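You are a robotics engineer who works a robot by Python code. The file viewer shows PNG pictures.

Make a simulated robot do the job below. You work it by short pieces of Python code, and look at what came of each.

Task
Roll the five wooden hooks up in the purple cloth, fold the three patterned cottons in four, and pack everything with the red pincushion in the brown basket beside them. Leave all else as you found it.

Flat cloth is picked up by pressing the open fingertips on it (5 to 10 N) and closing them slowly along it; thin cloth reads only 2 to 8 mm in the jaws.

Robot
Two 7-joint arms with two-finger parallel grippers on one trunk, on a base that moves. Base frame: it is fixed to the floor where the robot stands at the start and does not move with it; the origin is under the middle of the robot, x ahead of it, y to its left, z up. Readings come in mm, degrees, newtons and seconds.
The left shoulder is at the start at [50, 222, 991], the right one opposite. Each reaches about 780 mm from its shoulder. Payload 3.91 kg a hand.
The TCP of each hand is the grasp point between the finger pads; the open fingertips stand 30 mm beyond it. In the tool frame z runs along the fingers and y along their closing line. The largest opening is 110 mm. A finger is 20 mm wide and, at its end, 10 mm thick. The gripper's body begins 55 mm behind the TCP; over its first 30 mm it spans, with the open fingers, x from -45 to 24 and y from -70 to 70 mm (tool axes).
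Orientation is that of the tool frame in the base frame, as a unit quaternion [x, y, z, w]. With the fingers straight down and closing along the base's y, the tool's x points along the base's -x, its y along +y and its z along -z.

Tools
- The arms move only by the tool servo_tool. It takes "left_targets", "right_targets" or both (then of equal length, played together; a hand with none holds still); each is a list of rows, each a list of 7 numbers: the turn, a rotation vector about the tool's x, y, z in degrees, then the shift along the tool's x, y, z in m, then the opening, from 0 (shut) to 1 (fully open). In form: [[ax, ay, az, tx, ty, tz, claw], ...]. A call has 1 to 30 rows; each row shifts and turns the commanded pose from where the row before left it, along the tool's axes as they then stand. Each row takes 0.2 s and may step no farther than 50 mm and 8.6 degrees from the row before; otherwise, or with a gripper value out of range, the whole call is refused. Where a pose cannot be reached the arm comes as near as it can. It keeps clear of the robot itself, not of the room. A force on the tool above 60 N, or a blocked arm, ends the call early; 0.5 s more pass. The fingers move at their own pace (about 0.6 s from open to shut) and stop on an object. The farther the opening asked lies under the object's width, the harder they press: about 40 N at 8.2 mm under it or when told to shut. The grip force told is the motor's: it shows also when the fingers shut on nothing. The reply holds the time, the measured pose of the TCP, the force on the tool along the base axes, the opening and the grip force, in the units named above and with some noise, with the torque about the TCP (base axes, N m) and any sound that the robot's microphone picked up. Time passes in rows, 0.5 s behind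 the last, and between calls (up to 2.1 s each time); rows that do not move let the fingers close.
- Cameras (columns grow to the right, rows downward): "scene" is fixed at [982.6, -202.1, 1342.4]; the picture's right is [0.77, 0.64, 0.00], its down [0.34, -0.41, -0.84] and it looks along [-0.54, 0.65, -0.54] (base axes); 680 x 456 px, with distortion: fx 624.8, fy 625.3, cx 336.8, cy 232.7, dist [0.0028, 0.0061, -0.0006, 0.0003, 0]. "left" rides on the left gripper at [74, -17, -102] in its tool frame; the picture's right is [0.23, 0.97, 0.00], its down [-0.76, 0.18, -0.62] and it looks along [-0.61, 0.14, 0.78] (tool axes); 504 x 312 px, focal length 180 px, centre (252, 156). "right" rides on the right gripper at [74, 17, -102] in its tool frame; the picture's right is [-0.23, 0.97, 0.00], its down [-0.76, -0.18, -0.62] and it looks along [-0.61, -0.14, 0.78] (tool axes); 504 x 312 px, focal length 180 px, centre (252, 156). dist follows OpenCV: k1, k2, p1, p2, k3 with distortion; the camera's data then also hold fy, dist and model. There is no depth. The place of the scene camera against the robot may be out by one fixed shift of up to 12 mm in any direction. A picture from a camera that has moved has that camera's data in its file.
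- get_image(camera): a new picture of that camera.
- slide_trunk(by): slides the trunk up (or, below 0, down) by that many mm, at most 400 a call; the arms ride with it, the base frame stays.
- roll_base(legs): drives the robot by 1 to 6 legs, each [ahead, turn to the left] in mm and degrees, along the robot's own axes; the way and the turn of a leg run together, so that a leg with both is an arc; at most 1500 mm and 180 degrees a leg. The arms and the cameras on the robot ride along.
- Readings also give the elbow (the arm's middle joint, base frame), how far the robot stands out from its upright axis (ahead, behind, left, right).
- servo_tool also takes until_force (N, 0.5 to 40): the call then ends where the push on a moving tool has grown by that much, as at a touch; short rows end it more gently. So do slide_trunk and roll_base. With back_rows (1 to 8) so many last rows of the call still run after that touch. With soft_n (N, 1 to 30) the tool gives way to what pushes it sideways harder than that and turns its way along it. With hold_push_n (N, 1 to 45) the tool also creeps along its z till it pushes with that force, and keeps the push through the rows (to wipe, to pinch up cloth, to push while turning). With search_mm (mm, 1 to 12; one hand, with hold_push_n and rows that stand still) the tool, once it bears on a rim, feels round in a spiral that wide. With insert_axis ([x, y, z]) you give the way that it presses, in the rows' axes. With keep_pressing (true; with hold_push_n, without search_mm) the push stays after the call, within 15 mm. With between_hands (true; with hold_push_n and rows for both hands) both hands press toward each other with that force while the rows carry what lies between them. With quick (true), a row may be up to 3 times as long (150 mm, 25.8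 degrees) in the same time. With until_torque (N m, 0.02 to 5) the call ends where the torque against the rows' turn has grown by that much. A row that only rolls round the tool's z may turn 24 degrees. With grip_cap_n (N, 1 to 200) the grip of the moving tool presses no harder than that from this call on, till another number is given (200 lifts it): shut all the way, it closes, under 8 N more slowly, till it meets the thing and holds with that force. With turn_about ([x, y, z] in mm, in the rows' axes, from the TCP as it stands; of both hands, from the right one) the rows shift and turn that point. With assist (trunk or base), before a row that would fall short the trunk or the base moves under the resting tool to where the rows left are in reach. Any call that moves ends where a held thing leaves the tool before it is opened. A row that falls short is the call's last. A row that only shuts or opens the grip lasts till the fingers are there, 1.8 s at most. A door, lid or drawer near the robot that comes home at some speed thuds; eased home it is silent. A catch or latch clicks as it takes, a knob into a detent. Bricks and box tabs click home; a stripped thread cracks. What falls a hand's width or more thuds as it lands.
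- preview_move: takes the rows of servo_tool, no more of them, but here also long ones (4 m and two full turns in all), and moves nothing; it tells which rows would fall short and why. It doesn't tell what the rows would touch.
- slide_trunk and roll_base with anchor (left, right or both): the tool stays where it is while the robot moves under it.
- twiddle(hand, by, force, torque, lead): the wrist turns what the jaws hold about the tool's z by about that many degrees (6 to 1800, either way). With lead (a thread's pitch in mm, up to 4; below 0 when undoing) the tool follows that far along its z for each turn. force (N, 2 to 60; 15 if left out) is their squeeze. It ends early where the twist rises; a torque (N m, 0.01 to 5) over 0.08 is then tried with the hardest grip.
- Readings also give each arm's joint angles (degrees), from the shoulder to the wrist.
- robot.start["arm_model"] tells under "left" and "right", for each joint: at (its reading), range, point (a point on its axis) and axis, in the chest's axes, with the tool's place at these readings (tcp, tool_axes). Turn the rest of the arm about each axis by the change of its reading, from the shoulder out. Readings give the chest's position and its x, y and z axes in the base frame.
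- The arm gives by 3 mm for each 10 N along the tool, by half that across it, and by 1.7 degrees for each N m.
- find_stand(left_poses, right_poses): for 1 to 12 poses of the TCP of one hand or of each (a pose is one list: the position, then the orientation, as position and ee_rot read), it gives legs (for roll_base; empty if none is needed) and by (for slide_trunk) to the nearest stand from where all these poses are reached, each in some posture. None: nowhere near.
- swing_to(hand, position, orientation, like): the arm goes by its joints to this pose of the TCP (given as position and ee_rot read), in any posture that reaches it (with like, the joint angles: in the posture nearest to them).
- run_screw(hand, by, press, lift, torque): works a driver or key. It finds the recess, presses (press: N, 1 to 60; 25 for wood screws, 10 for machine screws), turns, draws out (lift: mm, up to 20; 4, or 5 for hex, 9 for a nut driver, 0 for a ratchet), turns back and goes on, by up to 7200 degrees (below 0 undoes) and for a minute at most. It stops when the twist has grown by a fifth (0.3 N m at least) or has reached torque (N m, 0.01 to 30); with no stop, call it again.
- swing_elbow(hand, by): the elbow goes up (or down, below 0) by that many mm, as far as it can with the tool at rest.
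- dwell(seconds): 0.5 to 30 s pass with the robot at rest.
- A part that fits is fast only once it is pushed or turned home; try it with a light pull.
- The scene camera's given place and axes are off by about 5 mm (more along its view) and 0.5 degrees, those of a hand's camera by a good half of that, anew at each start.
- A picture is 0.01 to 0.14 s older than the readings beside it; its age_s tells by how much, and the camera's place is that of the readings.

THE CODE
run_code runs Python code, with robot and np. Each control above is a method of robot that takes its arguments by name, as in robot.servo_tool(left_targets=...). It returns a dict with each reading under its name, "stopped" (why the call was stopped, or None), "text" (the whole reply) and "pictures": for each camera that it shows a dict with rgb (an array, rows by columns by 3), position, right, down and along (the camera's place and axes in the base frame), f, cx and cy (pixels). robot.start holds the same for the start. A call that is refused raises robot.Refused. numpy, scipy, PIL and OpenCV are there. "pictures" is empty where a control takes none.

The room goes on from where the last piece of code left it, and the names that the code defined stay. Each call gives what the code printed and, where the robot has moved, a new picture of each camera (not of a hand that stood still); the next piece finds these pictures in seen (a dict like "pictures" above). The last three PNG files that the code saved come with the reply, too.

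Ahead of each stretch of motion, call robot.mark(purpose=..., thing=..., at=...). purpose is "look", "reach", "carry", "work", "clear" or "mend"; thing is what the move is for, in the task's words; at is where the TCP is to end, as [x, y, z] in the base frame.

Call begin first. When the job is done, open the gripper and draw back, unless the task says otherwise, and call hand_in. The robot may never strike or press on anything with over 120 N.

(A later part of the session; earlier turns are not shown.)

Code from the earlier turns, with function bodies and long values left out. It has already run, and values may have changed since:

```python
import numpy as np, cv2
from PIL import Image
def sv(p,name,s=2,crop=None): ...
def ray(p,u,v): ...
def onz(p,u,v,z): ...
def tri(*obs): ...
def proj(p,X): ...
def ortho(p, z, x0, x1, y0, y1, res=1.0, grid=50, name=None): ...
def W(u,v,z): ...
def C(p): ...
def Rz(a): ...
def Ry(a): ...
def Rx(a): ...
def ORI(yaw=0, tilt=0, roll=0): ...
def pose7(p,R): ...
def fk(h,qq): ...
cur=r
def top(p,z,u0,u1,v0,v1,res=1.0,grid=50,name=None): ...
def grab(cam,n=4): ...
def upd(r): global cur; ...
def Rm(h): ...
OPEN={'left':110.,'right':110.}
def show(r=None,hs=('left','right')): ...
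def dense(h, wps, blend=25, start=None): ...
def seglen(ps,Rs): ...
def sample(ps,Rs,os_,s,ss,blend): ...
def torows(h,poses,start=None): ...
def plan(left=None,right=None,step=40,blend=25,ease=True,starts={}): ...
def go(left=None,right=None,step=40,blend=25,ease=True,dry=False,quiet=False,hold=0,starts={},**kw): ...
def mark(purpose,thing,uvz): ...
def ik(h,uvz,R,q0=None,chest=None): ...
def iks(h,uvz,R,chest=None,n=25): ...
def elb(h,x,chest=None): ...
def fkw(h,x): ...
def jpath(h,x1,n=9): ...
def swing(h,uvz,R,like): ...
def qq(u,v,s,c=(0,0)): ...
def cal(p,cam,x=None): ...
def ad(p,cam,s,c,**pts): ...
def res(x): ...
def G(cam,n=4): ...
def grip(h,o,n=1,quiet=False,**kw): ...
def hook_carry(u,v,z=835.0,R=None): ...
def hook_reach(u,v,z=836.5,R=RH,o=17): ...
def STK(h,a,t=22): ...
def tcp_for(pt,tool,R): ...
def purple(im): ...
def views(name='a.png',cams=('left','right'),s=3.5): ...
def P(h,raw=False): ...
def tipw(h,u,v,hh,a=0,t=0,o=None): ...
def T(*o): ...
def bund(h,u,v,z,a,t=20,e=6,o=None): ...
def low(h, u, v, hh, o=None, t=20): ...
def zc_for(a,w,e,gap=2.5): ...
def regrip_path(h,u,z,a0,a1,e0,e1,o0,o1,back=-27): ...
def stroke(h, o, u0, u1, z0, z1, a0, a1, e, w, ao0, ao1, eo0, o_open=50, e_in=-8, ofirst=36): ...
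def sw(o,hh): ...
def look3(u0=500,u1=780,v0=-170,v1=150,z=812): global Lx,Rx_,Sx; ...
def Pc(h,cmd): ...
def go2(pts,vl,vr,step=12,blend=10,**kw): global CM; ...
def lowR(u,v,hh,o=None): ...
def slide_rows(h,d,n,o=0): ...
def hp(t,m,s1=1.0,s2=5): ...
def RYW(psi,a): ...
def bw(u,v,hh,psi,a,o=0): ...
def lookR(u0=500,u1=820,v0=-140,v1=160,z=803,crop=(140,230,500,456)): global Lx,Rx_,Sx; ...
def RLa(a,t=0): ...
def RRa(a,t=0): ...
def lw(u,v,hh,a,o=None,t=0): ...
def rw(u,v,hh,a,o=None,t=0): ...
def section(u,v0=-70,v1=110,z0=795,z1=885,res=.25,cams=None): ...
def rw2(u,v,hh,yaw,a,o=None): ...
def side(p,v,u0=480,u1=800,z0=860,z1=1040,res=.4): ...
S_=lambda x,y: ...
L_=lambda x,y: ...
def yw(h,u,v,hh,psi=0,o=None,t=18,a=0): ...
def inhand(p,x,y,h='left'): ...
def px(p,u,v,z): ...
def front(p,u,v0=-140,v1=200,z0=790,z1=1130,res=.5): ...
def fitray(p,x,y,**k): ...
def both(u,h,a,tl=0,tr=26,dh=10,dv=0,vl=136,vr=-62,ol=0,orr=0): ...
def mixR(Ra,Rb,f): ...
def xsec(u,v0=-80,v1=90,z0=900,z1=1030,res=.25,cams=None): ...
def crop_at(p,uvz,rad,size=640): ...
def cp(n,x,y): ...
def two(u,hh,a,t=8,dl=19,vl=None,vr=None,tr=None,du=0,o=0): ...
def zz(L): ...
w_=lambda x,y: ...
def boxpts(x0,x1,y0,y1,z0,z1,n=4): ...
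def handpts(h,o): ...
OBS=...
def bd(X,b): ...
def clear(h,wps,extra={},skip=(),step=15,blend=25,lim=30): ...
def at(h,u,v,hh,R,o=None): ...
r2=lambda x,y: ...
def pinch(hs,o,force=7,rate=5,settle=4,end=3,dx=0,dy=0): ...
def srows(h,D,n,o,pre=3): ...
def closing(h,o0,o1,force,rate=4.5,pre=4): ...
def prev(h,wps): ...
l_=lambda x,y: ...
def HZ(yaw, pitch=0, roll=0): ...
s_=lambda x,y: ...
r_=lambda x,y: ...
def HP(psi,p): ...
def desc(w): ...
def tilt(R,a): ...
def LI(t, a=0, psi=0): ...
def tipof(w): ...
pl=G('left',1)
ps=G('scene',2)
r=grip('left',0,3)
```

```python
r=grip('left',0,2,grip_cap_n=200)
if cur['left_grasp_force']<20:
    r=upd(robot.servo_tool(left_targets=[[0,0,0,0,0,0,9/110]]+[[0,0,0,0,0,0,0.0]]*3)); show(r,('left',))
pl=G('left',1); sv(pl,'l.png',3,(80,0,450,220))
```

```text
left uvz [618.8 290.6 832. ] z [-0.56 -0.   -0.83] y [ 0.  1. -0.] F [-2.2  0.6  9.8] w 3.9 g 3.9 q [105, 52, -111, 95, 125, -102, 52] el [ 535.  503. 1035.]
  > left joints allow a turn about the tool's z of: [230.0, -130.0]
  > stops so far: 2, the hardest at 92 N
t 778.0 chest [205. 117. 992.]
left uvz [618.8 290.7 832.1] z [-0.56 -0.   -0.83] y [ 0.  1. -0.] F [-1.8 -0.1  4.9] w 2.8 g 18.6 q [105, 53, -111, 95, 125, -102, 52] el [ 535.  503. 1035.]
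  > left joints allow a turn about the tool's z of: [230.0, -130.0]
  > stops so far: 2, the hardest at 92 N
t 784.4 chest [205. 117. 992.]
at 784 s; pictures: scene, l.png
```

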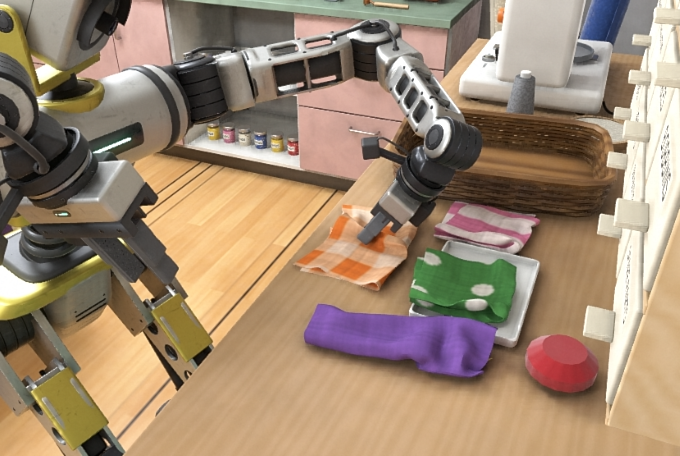

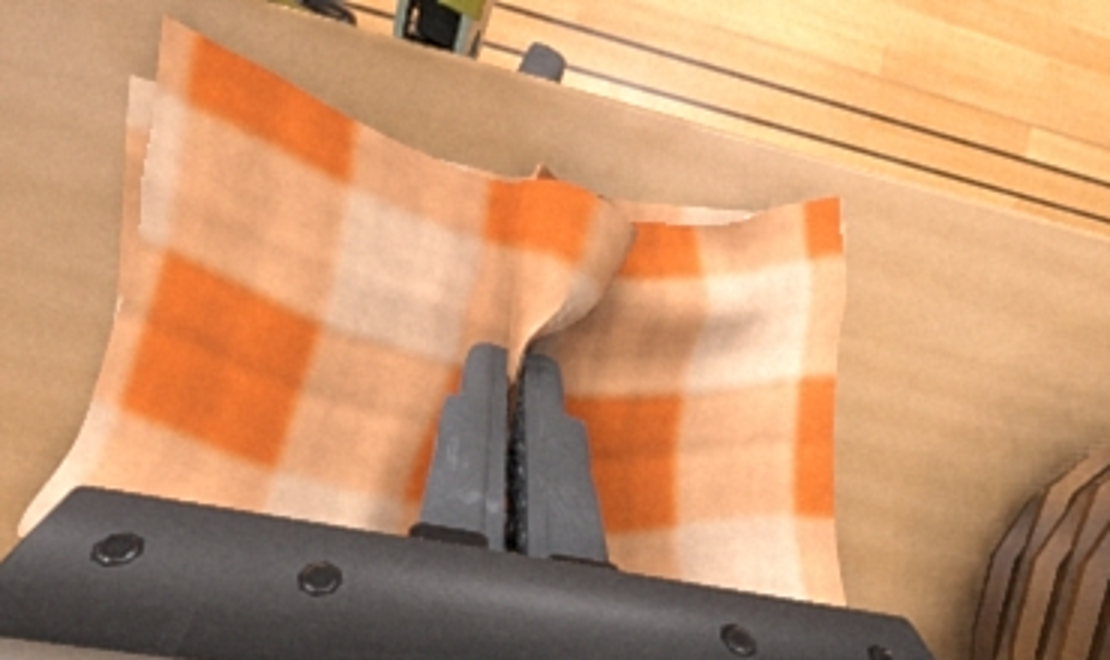

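```python
w=at('left',603,291,62,LI(34,0,-90),0)
mark('work','orange checked cotton: lift the crease for the second fold',w[0])
go(left=[w],step=16)
pl=G('left',1); ps=G('scene',2); pr=G('right',2)
sv(ps,'s.png',5,(270,130,470,310)); sv(pl,'l.png',3,(80,0,450,220)); sv(pr,'r.png',8,(190,100,310,190))
```

```text
left uvz [618.7 291.1 885.1] z [-0.56 -0.   -0.83] y [ 0.  1. -0.] F [-1.3 -0.8  2.5] w 2.8 g 19.0 q [109, 53, -107, 94, 129, -108, 55] el [ 530.  505. 1051.]
  > left joints allow a turn about the tool's z of: [230.0, -130.0]
  > stops so far: 2, the hardest at 92 N
t 785.8 chest [205. 117. 992.]
at 786 s; pictures: scene, left, s.png, l.png, r.png
```

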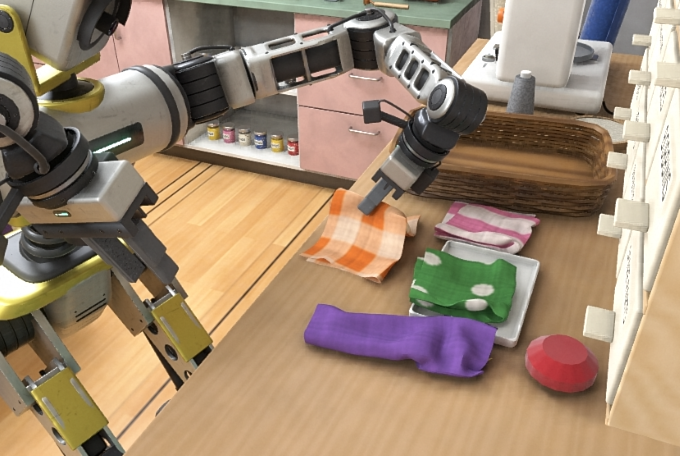

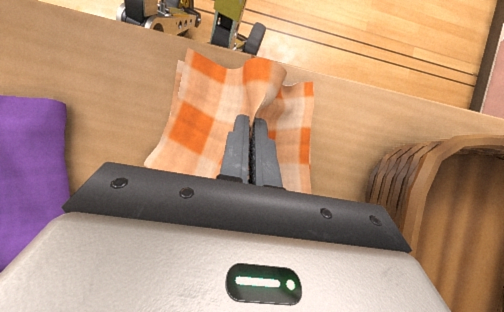

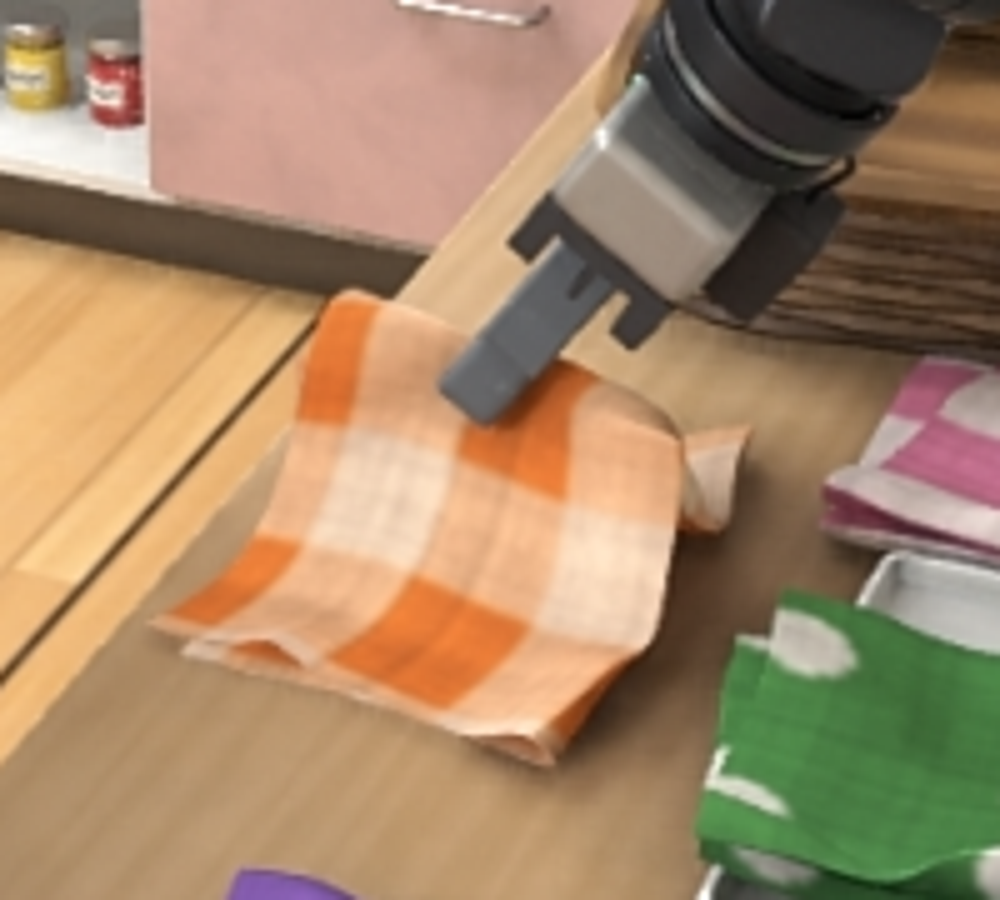

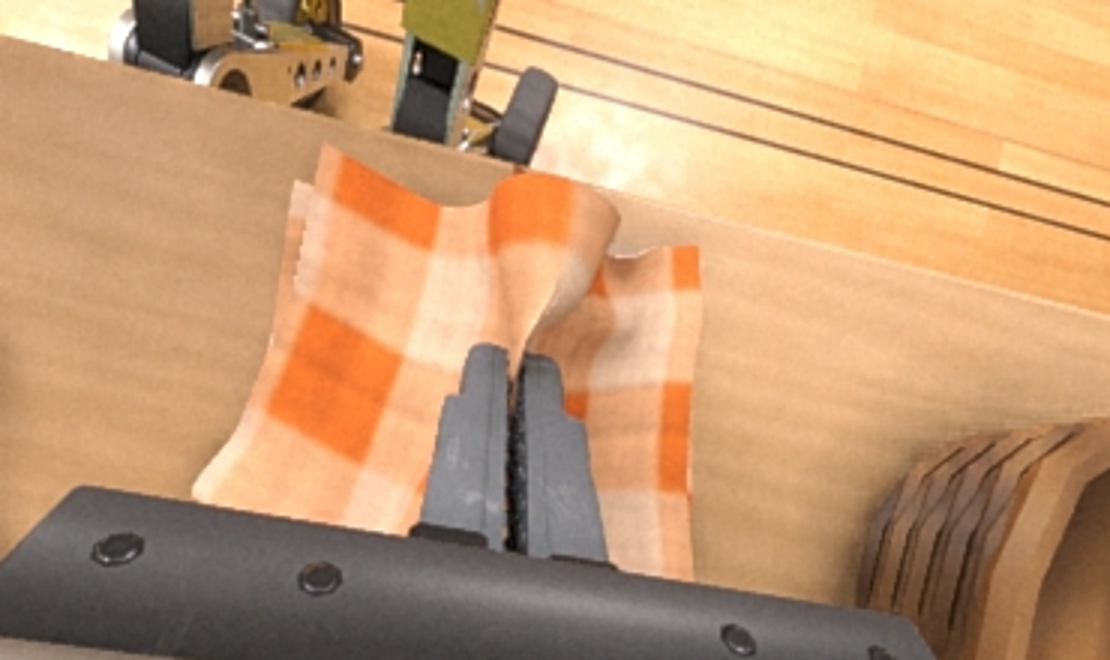

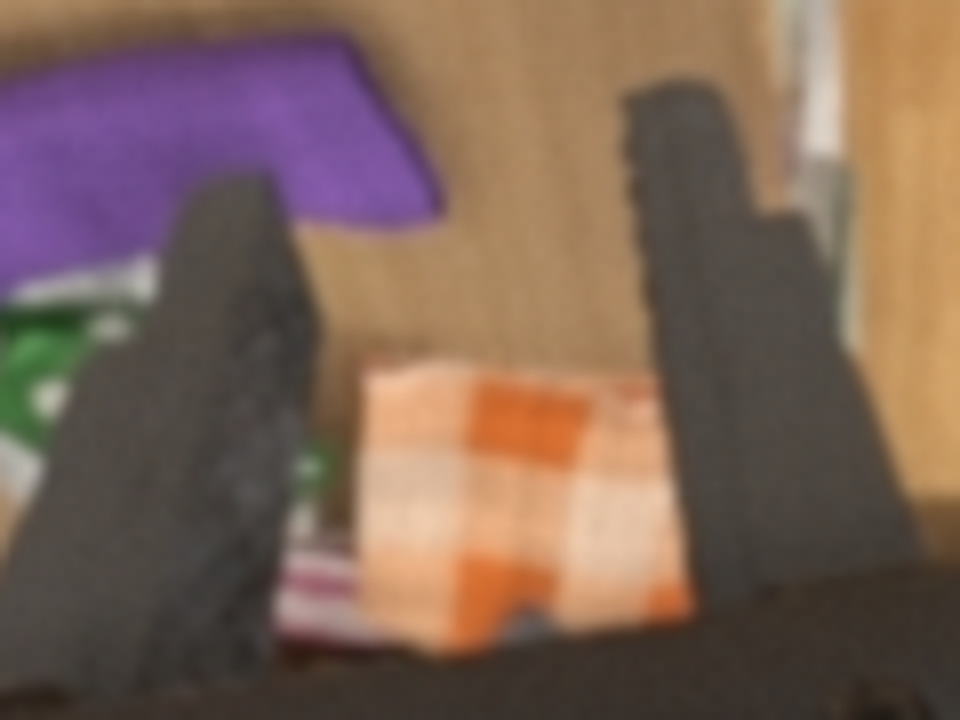

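```python
c1=[at('left',600,295,125,LI(34,0,-90),0),at('left',570,345,150,LI(33,-8,-45),0),at('left',545,420,150,LI(32,-10,0),0),at('left',540,555,160,LI(32,-10,0),0)]
c2=[at('left',600,555,150,LI(32,-10,0),0),at('left',680,555,100,LI(32,-11,0),0),at('left',735,555,60,LI(32,-12,0),0),at('left',755,555,22,LI(32,-12,0),0)]
r=go(left=c1,step=34,dry=True)
prev('left',c1+c2)
for n,(x,y) in dict(a=(455,139),b=(405,175),c=(398,215)).items(): print(n,[fitray(pl,x,y,z=z) for z in (860,875,890)])
```

```text
22 rows: every row is in reach
left every row is in reach
a [array([572.3, 490.5, 860. ]), array([576.5, 469.2, 875. ]), array([580.8, 447.9, 890. ])]
b [array([615.8, 446.1, 860. ]), array([615.7, 429.3, 875. ]), array([615.6, 412.4, 890. ])]
c [array([655.2, 449.4, 860. ]), array([651.2, 432.2, 875. ]), array([647.1, 415. , 890. ])]
at 786 s; pictures: scene
```

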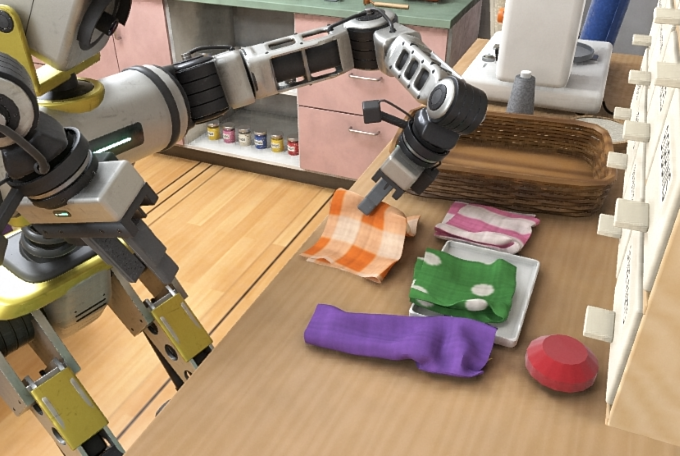

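```python
s0=robot.start['pictures']['scene']['rgb']; ps=G('scene',3); pl=G('left',3)
a=np.asarray(s0)[95:235,380:625]; b=np.asarray(ps['rgb'])[95:235,380:625].astype(np.uint8)
sv(np.vstack([a,b]),'cmp.png',4)
s0c=cal(dict(robot.start['pictures']['scene']),'scene')
rows=[]
for z in (865,875,885):
    rows.append(np.vstack([top(s0c,z,540,720,400,600,.6,20),top(pl,z,540,720,400,600,.6,20)]))
Image.fromarray(np.hstack(rows)).resize((1500,900)).save('rim.png')
```

```text
at 786 s; pictures: cmp.png, rim.png
```

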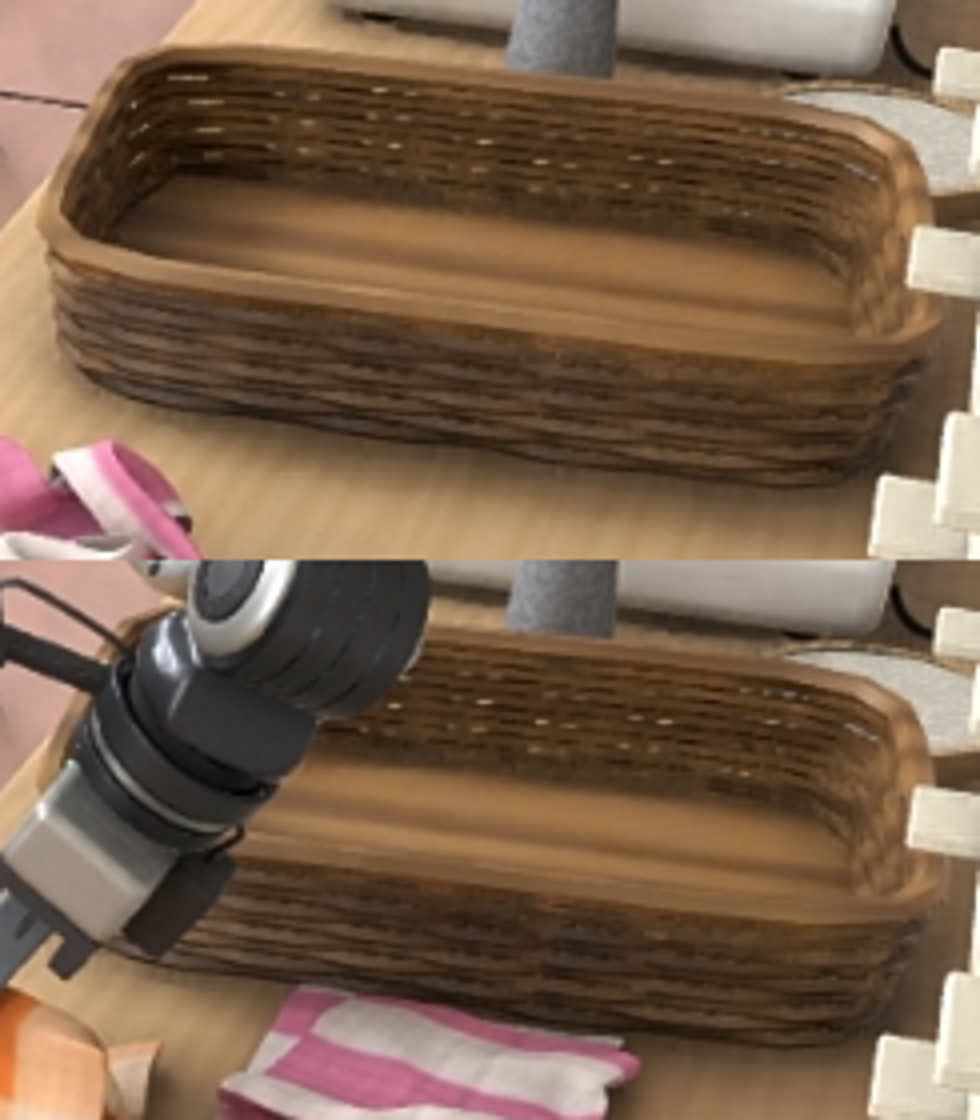

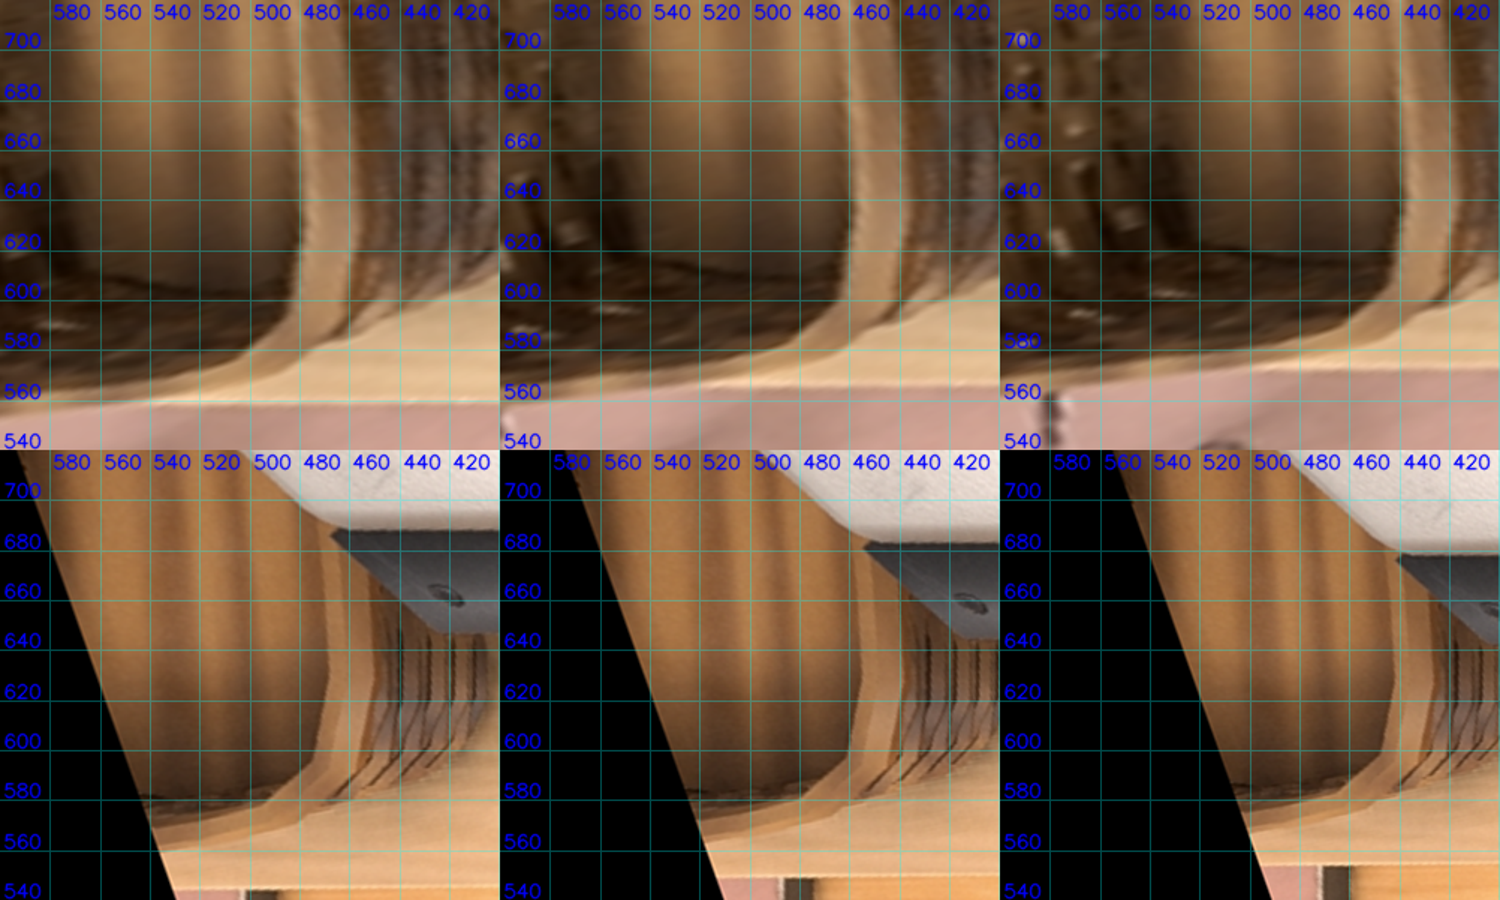

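```python
OBS['basket']=(555,928,436,728,800,882)
c1=[at('left',600,293,125,LI(34,0,-90),0),at('left',565,335,150,LI(33,-8,-45),0),at('left',533,410,150,LI(32,-8,0),0),at('left',524,535,155,LI(32,-8,0),0)]
clear('left',c1,lim=40)
r=go(left=c1,step=34,dry=True)
if 'short' not in r['text']:
    mark('carry','orange checked cotton, folded in four, to the brown basket',c1[-1][0])
    go(left=c1,step=34)
    pl=G('left',2); ps=G('scene',2)
    sv(ps,'s.png',4,(290,20,630,260)); sv(pl,'l.png',3)
    a=top(pl,880,520,950,400,780,.8,20); b=top(s0c,880,520,950,400,780,.8,20); Image.fromarray(np.hstack([a,b])).resize((1425,806)).save('b.png')
```

```text
{}
22 rows: every row is in reach
left uvz [519.4 550.7 982. ] z [ 0.12 -0.53 -0.84] y [-0.99 -0.   -0.14] F [-0.2 -2.3 -0.2] w 2.8 g 18.5 q [106, 113, -69, 99, 125, -115, 104] el [266. 619. 971.]
  > left joints allow a turn about the tool's z of: [270.0, -110.0]
  > stops so far: 2, the hardest at 92 N
t 790.7 chest [205. 117. 992.]
at 791 s; pictures: scene, left, s.png, l.png, b.png
```

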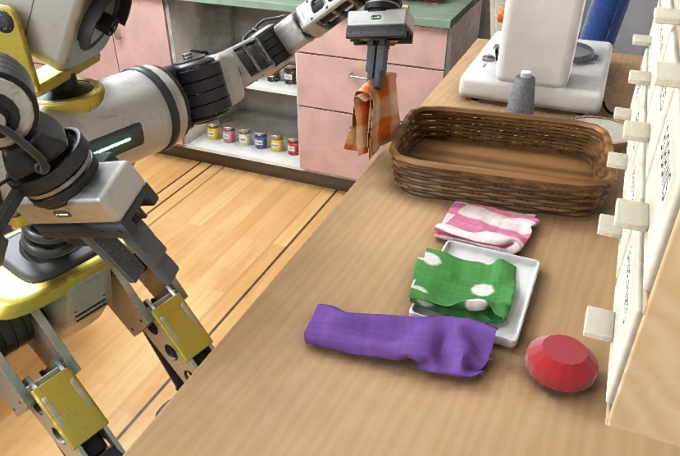

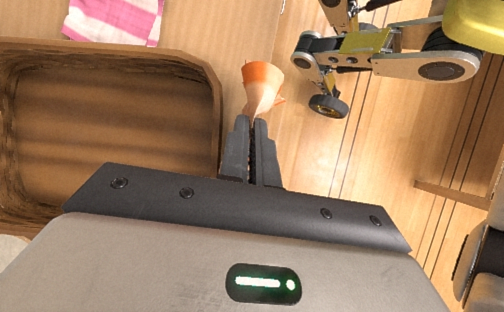

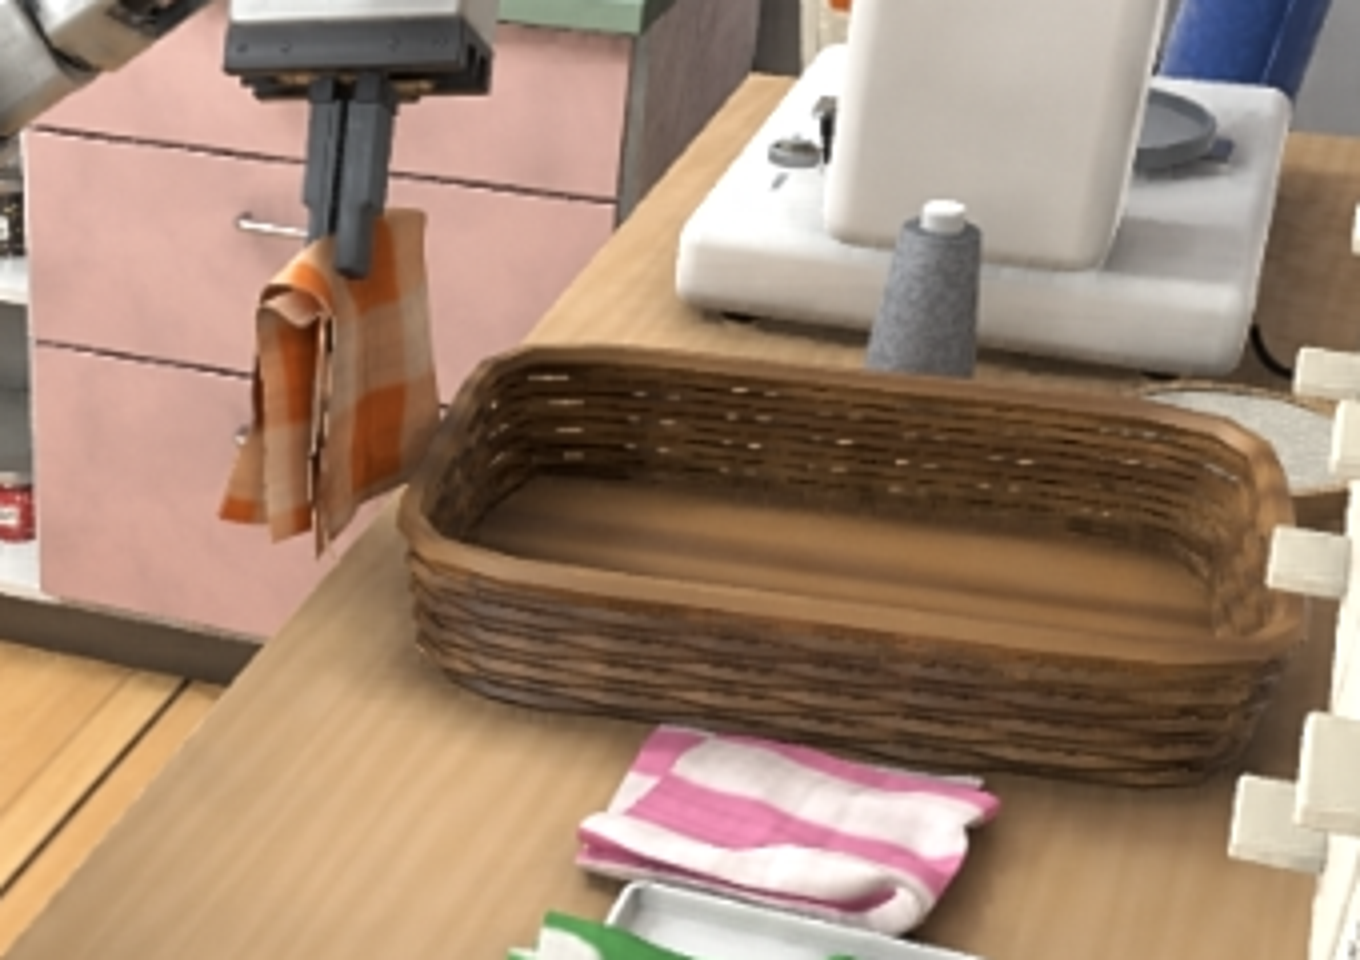

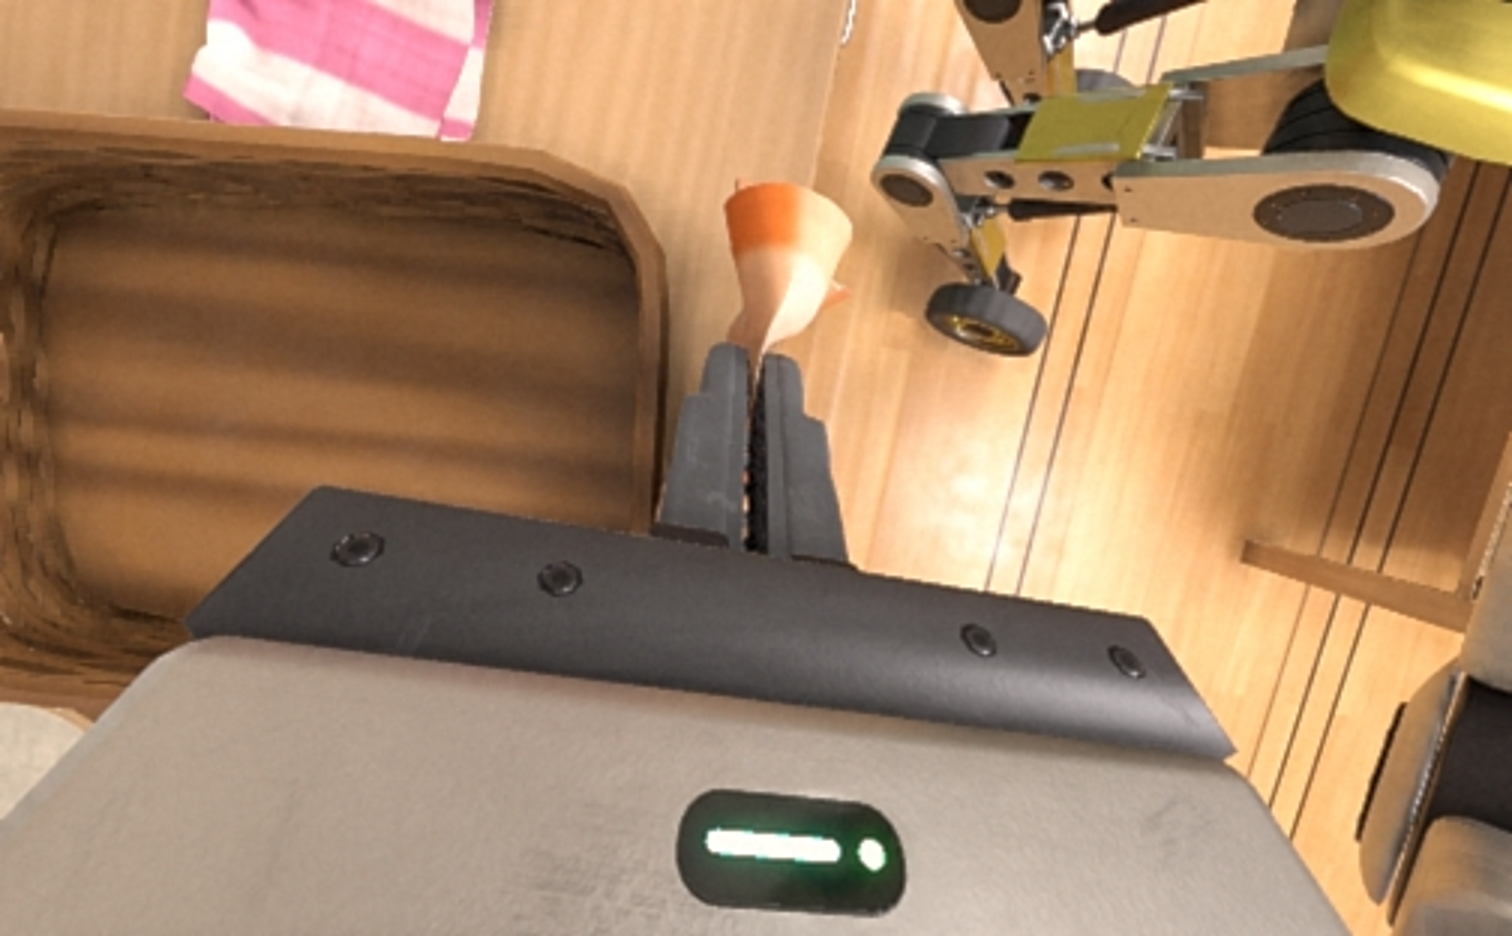

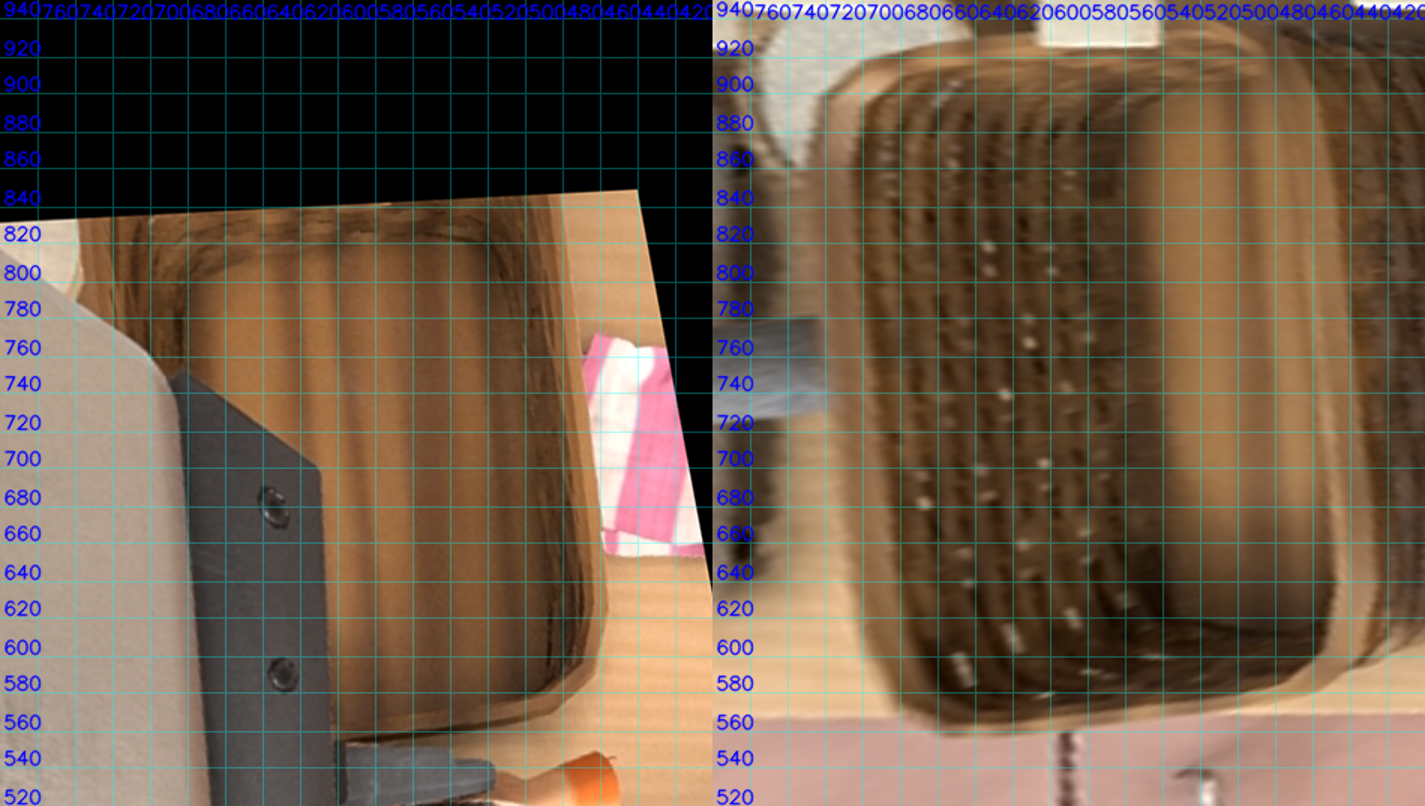

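```python
a=top(pl,868,520,960,420,780,.5,20); b=top(s0c,868,520,960,420,780,.5,20); Image.fromarray(np.hstack([a,b])).save('b.png')
a=top(pl,808,520,960,420,780,.5,20); b=top(s0c,808,520,960,420,780,.5,20); Image.fromarray(np.hstack([a,b])).save('c.png')
im=front(ps,528,v0=430,v1=680,z0=800,z1=1020,res=.4); Image.fromarray(im).save('f.png')
```

```text
at 791 s; pictures: b.png, c.png, f.png
```

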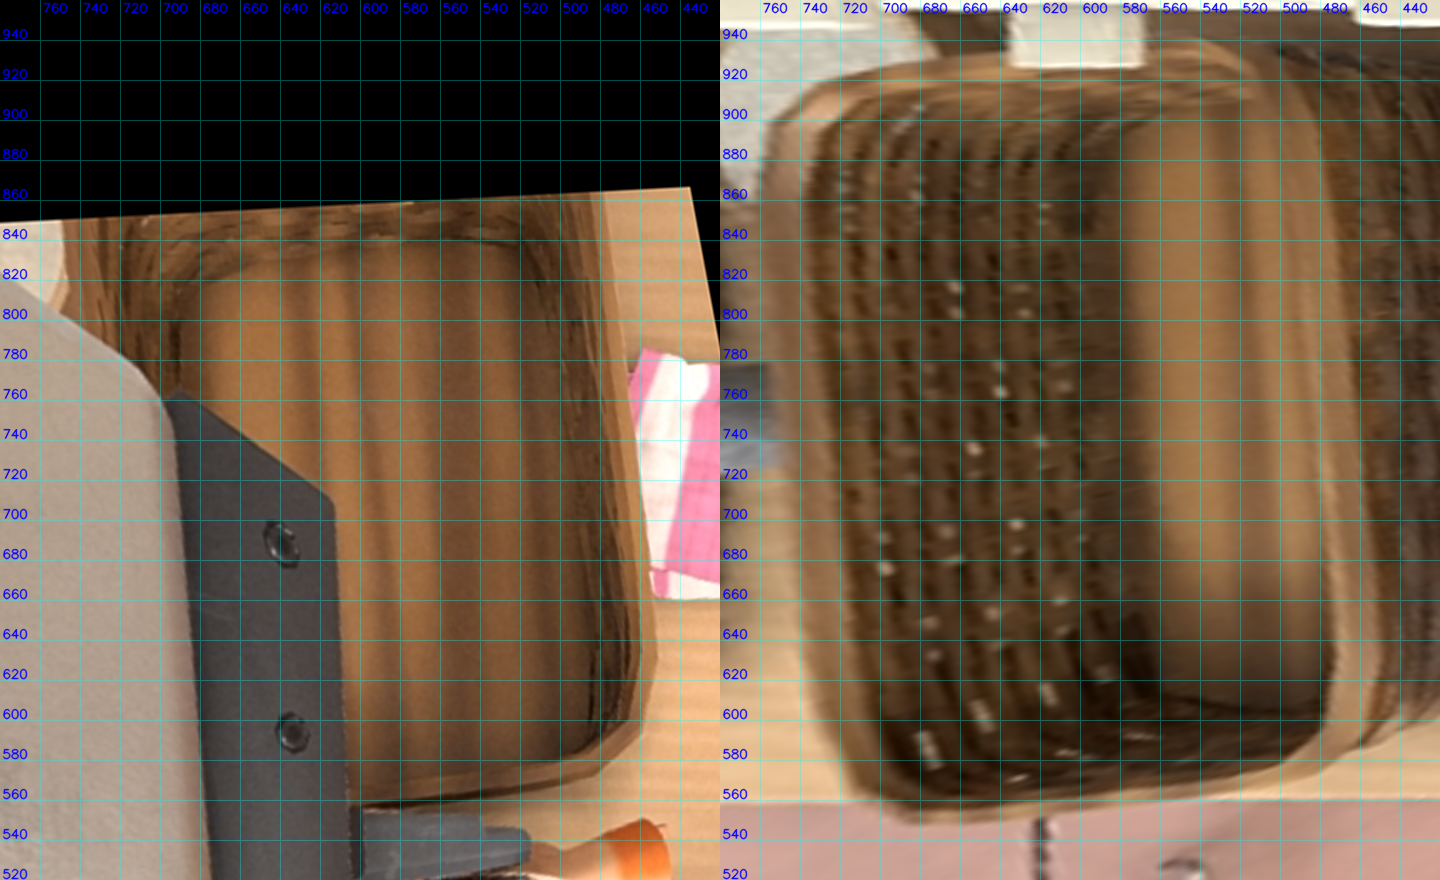

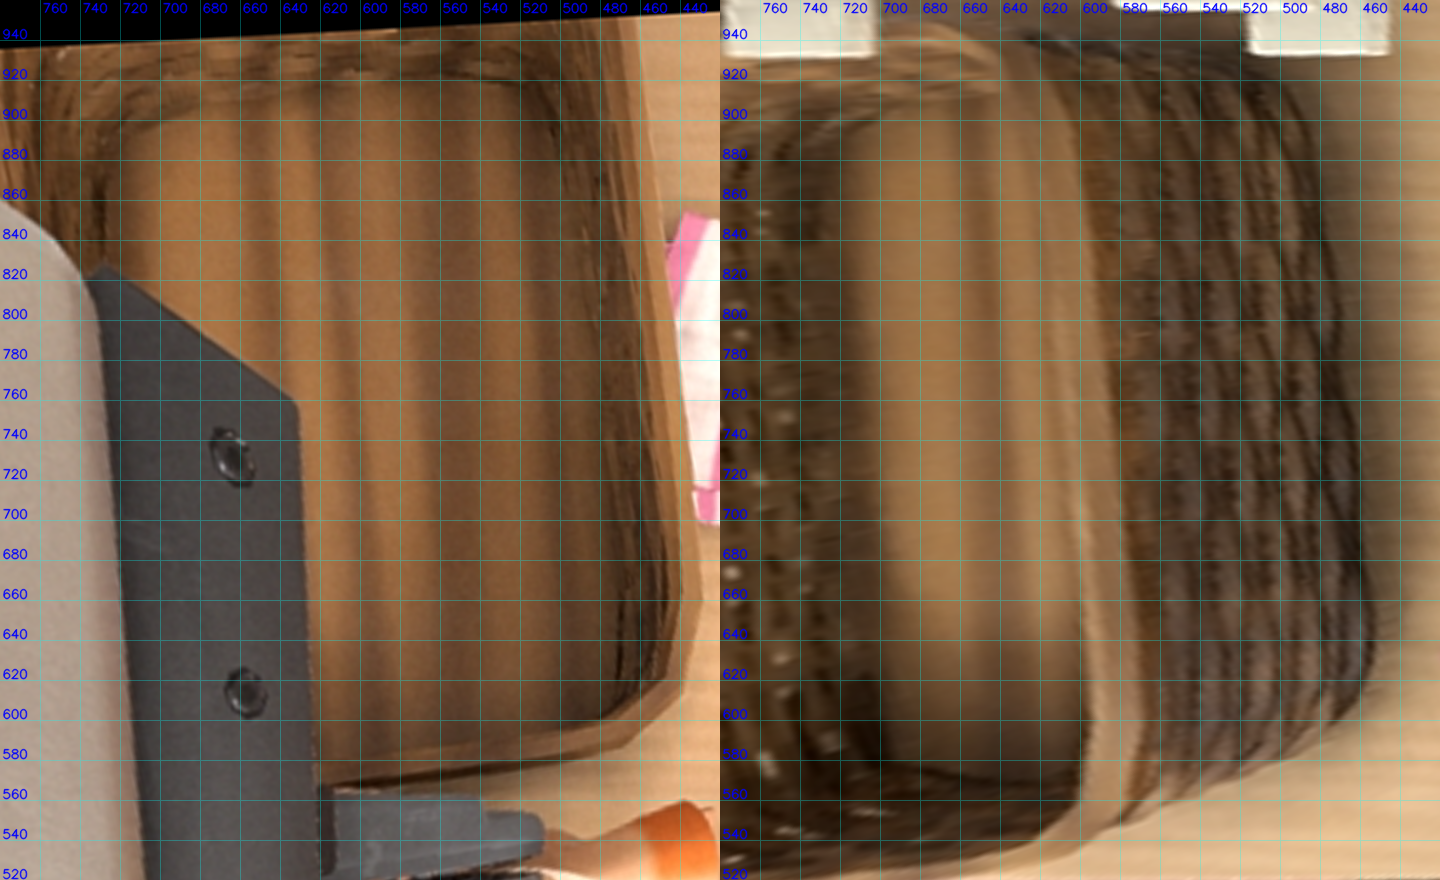

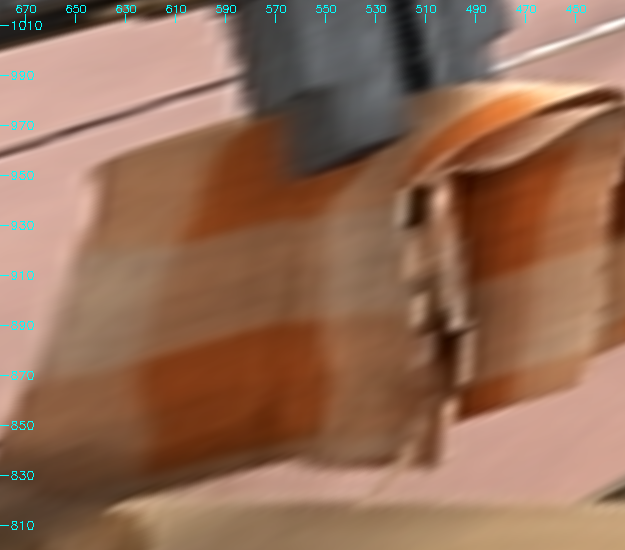

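```python
print(T((ps,*qq(292,284,4,(290,20))),(pl,*qq(785,183,3))))
print(T((ps,*qq(320,556,4,(290,20))),(pl,*qq(738,180,3))))
print(T((ps,*qq(221,518,4,(290,20))),(pl,*qq(848,291,3))))
for u in (515,525,535): print(u,fitray(ps,*qq(422,212,4,(290,20)),u=u))
BA=6.5
def BK(a,b): 
    c,s=np.cos(np.radians(BA)),np.sin(np.radians(BA)); return (742+a*c-b*s,603+a*s+b*c)
print([np.round(BK(a,-42)) for a in (-215,-170,-120,-70,-45,-30)])
```

```text
(array([521.3, 485.3, 969.1]), [0.6, 0.6])
(array([549.2, 446.7, 864.5]), [1.8, 1.8])
(array([490.8, 480.5, 857.3]), [0.1, 0.1])
515 [515.  677.2 942.1]
525 [525.  646.2 952.7]
535 [535.  615.1 963.2]
[array([533., 537.]), array([578., 542.]), array([628., 548.]), array([677., 553.]), array([702., 556.]), array([717., 558.])]
at 791 s; pictures: none, as the robot has not moved
```

```python
c2=[at('left',*BK(-170,-44),122,LI(32,-8,4),0),at('left',*BK(-120,-44),96,LI(32,-8,6),0),at('left',*BK(-68,-44),76,LI(32,-7,6),0),at('left',*BK(-42,-44),46,LI(32,-6,6),0),at('left',*BK(-27,-44),20,LI(32,-5,6),0)]
r=go(left=c2,step=15,dry=True)
if 'short' not in r['text']:
    mark('carry','orange checked cotton, folded in four, into the brown basket',c2[-1][0])
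    go(left=c2,step=15)
    pl=G('left',2); ps=G('scene',2)
    sv(ps,'s.png',4,(330,20,630,260)); sv(pl,'l.png',3)
```

```text
18 rows: every row is in reach
left uvz [717.  571.  846.5] z [ 0.13 -0.52 -0.85] y [-0.99 -0.1  -0.09] F [ 0.5 -1.9  2.8] w 2.8 g 18.4 q [84, 84, -80, 62, 120, -91, 86] el [413. 600. 991.]
  > left joints allow a turn about the tool's z of: [250.0, -80.0]
  > stops so far: 2, the hardest at 92 N
t 795.4 chest [205. 117. 993.]
at 795 s; pictures: scene, left, s.png, l.png
```

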